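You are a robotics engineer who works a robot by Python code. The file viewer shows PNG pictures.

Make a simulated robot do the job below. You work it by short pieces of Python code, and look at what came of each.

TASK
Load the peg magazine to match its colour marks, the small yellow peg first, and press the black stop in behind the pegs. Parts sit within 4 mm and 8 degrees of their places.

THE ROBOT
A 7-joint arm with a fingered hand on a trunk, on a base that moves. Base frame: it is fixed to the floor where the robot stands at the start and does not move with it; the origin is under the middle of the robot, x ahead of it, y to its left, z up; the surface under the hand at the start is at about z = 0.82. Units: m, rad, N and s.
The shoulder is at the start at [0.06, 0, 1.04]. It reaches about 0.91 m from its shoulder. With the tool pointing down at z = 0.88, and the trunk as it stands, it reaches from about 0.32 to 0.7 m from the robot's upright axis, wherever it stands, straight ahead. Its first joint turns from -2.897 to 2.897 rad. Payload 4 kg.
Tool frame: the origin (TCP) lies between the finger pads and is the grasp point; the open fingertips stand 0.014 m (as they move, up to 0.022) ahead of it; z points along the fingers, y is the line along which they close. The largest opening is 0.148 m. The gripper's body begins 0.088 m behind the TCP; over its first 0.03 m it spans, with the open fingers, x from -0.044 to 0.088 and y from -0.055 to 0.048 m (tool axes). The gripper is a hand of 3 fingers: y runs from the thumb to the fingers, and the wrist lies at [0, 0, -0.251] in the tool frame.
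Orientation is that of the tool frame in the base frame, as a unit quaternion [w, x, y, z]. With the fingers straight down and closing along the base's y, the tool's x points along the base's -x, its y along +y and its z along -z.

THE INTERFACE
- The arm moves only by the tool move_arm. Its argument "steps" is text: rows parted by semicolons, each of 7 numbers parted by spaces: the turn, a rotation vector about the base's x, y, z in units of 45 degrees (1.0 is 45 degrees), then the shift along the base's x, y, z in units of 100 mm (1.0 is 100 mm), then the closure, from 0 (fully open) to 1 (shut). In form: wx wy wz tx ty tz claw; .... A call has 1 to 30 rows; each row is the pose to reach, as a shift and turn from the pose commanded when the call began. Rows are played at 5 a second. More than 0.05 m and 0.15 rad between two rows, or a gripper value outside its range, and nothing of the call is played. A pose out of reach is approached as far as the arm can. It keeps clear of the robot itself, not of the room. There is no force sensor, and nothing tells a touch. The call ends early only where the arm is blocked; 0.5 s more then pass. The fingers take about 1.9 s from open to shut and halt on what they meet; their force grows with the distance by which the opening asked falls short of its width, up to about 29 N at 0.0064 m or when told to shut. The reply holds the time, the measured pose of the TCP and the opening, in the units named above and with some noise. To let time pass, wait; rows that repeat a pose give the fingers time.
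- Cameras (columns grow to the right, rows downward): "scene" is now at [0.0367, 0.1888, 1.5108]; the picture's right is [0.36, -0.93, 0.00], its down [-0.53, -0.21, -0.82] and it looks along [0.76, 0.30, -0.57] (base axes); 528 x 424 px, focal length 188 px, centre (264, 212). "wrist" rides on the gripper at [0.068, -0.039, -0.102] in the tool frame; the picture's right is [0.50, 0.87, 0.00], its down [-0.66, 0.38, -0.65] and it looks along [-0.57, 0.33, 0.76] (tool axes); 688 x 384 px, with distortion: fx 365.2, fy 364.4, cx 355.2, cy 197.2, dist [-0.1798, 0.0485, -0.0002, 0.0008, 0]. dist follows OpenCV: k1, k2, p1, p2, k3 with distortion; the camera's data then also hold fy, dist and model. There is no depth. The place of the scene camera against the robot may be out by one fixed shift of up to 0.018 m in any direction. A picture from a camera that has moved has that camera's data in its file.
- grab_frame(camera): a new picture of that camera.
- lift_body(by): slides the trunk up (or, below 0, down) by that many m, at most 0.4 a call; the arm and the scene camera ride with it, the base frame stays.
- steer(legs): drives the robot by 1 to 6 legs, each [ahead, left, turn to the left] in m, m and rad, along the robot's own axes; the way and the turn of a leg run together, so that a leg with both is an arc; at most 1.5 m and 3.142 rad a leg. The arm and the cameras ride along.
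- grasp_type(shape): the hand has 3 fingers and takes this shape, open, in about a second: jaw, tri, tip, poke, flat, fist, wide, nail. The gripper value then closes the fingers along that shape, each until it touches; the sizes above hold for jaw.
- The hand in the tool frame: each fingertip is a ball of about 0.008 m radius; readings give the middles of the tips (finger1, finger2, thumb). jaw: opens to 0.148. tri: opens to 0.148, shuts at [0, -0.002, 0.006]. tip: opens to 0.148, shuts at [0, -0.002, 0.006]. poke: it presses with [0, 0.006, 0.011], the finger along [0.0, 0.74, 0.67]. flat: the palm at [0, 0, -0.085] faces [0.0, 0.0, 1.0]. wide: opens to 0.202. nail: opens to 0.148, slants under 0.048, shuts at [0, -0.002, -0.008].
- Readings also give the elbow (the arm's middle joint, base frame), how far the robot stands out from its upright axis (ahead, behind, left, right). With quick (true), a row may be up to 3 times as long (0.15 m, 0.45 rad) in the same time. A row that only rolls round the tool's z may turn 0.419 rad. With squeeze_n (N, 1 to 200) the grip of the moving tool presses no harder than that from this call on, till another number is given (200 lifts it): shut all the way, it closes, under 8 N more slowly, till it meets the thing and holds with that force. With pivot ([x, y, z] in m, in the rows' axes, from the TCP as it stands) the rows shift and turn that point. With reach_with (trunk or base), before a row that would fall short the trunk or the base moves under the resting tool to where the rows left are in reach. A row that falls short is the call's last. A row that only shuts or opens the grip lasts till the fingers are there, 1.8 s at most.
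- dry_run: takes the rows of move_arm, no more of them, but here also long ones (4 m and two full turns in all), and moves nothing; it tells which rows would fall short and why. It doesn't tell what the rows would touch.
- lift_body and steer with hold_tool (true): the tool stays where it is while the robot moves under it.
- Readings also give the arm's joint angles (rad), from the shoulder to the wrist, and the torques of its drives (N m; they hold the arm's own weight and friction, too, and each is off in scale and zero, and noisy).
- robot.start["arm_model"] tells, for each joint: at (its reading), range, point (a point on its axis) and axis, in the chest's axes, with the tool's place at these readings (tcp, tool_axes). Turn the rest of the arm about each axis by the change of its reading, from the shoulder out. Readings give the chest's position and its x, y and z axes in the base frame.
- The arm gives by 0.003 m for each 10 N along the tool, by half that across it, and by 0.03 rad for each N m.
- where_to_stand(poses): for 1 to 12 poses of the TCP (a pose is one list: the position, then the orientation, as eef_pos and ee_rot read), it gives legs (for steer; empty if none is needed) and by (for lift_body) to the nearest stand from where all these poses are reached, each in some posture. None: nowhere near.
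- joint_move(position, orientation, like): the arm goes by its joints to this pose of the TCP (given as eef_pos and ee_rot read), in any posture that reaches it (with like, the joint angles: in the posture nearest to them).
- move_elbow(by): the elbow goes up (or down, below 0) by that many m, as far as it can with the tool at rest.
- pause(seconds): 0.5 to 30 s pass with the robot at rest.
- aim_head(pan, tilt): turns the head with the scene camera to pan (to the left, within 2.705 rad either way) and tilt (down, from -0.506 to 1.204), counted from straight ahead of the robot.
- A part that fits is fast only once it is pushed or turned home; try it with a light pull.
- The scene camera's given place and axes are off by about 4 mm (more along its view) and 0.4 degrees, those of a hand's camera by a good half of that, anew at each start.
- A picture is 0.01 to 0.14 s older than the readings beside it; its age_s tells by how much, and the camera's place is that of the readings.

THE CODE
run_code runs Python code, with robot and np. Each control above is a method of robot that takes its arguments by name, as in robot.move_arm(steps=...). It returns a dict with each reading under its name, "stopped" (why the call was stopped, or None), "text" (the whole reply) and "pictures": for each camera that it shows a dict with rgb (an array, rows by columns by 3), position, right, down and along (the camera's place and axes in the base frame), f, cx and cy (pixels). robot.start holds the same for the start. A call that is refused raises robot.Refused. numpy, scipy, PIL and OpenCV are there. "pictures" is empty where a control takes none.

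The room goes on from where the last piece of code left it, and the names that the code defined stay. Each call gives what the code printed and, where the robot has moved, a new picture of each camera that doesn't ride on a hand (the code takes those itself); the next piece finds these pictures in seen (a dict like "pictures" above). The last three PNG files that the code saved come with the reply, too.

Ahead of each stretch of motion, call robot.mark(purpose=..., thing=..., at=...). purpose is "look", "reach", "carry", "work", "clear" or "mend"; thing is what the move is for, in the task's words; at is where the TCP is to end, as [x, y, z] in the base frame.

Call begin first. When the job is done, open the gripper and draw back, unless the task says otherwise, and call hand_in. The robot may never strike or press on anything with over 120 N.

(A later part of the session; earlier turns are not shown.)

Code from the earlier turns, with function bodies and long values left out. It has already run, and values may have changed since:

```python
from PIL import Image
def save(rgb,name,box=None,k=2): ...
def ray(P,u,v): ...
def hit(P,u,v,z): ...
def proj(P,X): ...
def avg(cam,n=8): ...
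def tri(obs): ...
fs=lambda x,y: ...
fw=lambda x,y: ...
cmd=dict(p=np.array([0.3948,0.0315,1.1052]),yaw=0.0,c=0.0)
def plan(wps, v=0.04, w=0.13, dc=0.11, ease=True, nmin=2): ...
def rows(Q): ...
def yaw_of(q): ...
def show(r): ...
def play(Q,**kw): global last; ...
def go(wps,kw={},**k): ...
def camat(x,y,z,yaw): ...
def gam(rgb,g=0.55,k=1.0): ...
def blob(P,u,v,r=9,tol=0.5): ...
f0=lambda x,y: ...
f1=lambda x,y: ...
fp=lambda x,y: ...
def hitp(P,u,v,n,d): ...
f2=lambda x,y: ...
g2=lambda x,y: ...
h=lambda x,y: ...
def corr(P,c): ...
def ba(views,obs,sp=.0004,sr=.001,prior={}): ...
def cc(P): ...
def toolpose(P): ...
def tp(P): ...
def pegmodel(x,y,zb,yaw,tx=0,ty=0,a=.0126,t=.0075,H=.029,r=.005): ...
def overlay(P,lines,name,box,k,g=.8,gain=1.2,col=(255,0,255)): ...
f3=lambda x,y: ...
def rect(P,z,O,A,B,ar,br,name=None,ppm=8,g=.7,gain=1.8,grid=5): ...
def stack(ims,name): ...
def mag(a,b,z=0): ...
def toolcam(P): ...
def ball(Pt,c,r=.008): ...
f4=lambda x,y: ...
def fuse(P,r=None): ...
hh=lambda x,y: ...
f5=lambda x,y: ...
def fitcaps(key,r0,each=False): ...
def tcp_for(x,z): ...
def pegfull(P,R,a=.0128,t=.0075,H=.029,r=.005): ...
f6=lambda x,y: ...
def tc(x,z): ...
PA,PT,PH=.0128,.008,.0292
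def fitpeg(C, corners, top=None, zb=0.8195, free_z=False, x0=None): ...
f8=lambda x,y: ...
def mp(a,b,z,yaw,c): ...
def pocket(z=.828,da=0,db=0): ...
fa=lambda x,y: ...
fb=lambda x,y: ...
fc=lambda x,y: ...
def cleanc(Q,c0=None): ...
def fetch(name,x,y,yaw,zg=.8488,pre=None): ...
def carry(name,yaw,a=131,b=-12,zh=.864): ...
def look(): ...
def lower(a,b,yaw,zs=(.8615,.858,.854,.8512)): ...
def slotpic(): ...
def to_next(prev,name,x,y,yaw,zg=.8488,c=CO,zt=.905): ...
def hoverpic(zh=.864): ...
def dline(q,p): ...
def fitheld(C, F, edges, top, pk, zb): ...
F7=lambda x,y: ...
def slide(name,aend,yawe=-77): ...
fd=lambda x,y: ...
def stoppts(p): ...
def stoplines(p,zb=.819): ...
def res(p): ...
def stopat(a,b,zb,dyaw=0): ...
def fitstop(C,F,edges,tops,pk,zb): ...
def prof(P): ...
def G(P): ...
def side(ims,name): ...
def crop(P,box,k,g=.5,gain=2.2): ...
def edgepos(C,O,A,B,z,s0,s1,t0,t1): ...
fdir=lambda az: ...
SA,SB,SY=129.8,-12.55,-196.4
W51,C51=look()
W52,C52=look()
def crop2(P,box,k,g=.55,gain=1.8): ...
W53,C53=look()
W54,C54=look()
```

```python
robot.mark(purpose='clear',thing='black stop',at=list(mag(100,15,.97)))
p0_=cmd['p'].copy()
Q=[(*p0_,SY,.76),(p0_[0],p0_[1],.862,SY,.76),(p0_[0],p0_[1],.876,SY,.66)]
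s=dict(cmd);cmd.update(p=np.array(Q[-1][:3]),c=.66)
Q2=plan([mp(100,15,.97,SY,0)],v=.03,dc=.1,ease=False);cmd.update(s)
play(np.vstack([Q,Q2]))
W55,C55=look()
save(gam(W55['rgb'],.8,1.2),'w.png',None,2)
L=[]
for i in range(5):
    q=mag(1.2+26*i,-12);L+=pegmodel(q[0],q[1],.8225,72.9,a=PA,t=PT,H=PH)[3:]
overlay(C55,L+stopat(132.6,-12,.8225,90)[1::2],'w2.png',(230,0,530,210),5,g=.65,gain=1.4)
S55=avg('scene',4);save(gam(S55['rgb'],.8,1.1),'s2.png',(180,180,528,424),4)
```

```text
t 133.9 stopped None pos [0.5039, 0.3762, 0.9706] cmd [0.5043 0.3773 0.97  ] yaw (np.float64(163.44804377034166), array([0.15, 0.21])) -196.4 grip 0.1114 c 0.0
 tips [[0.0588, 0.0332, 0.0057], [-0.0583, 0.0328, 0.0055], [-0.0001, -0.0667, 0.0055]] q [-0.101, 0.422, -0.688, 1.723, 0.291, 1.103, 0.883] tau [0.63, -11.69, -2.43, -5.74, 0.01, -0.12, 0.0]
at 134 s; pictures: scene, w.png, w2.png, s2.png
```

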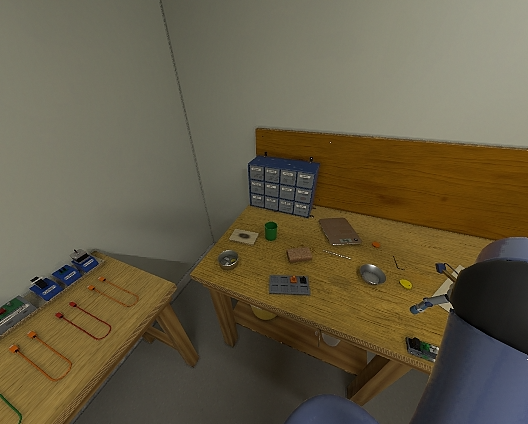

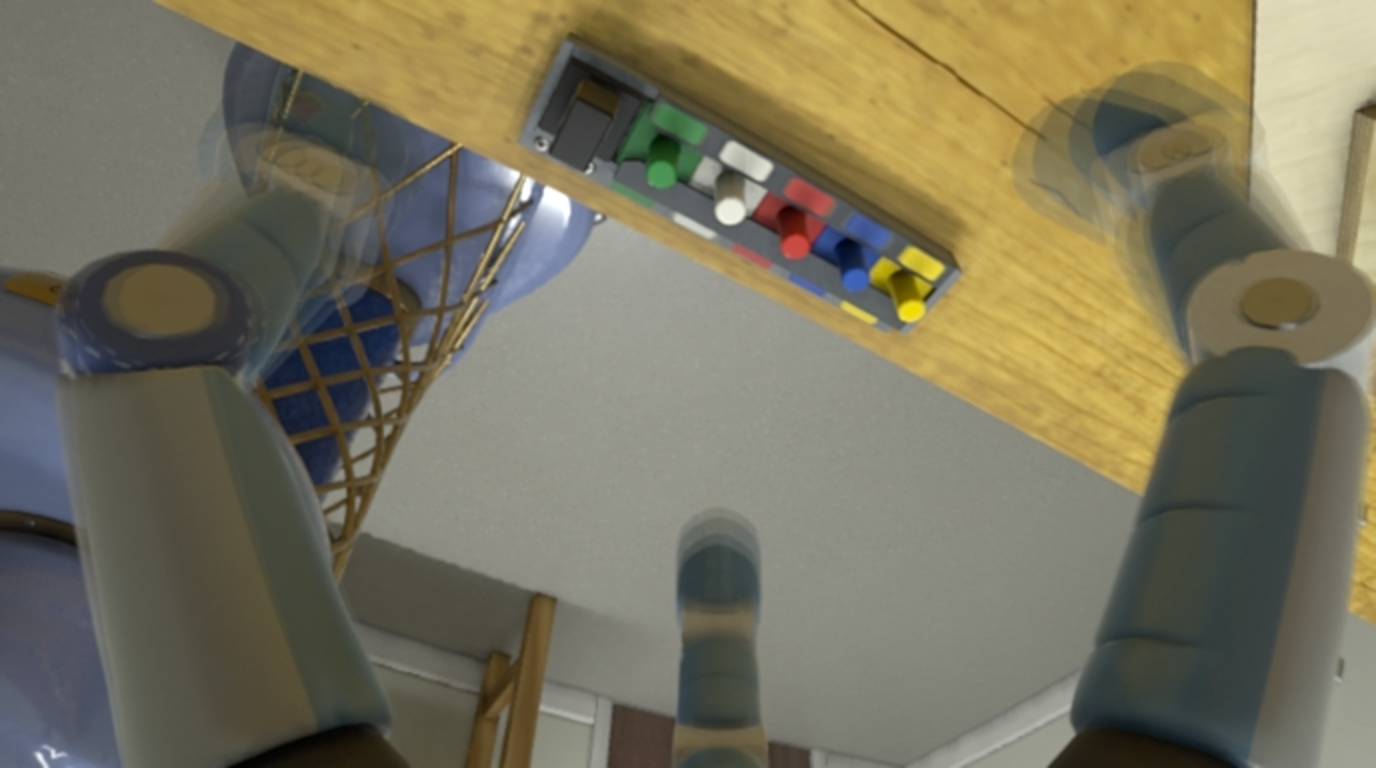

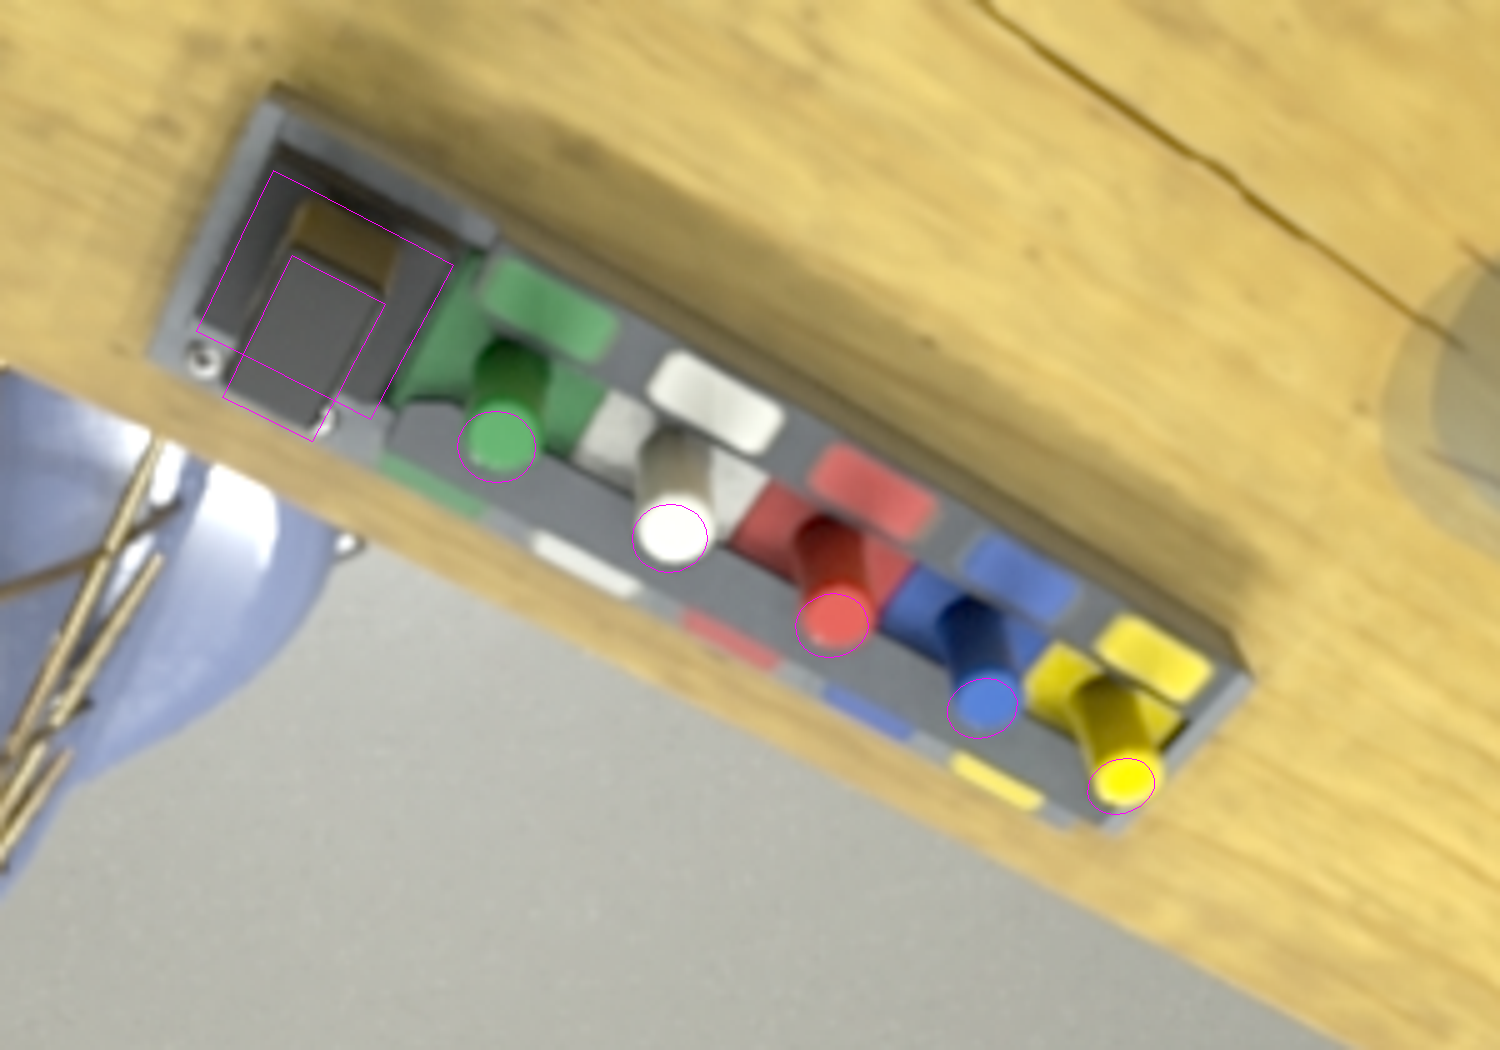

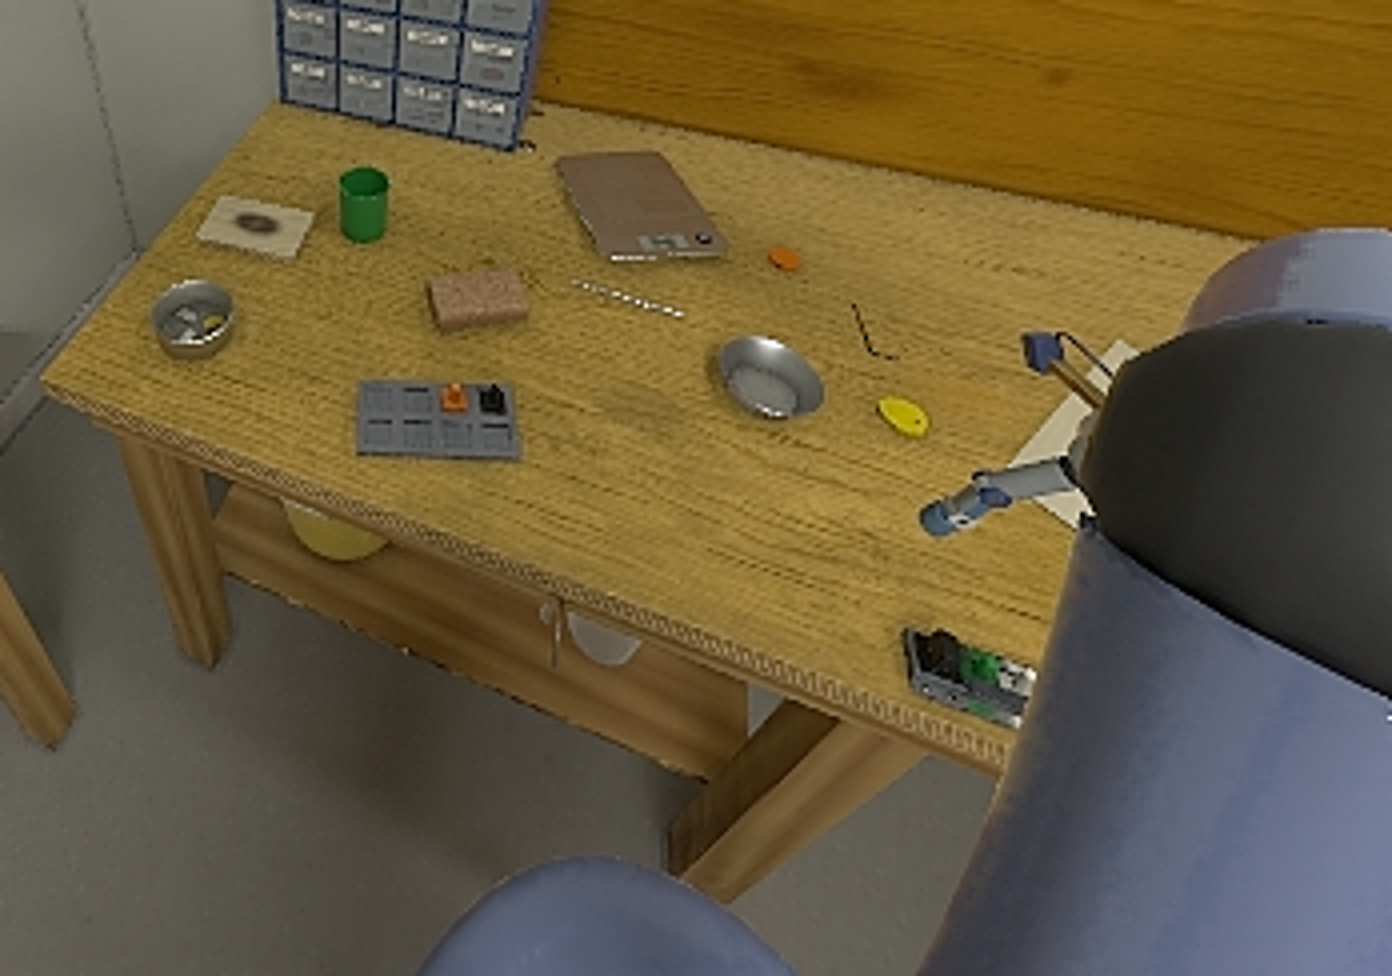

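Request:
hand_in()

```text
Handed in.
```

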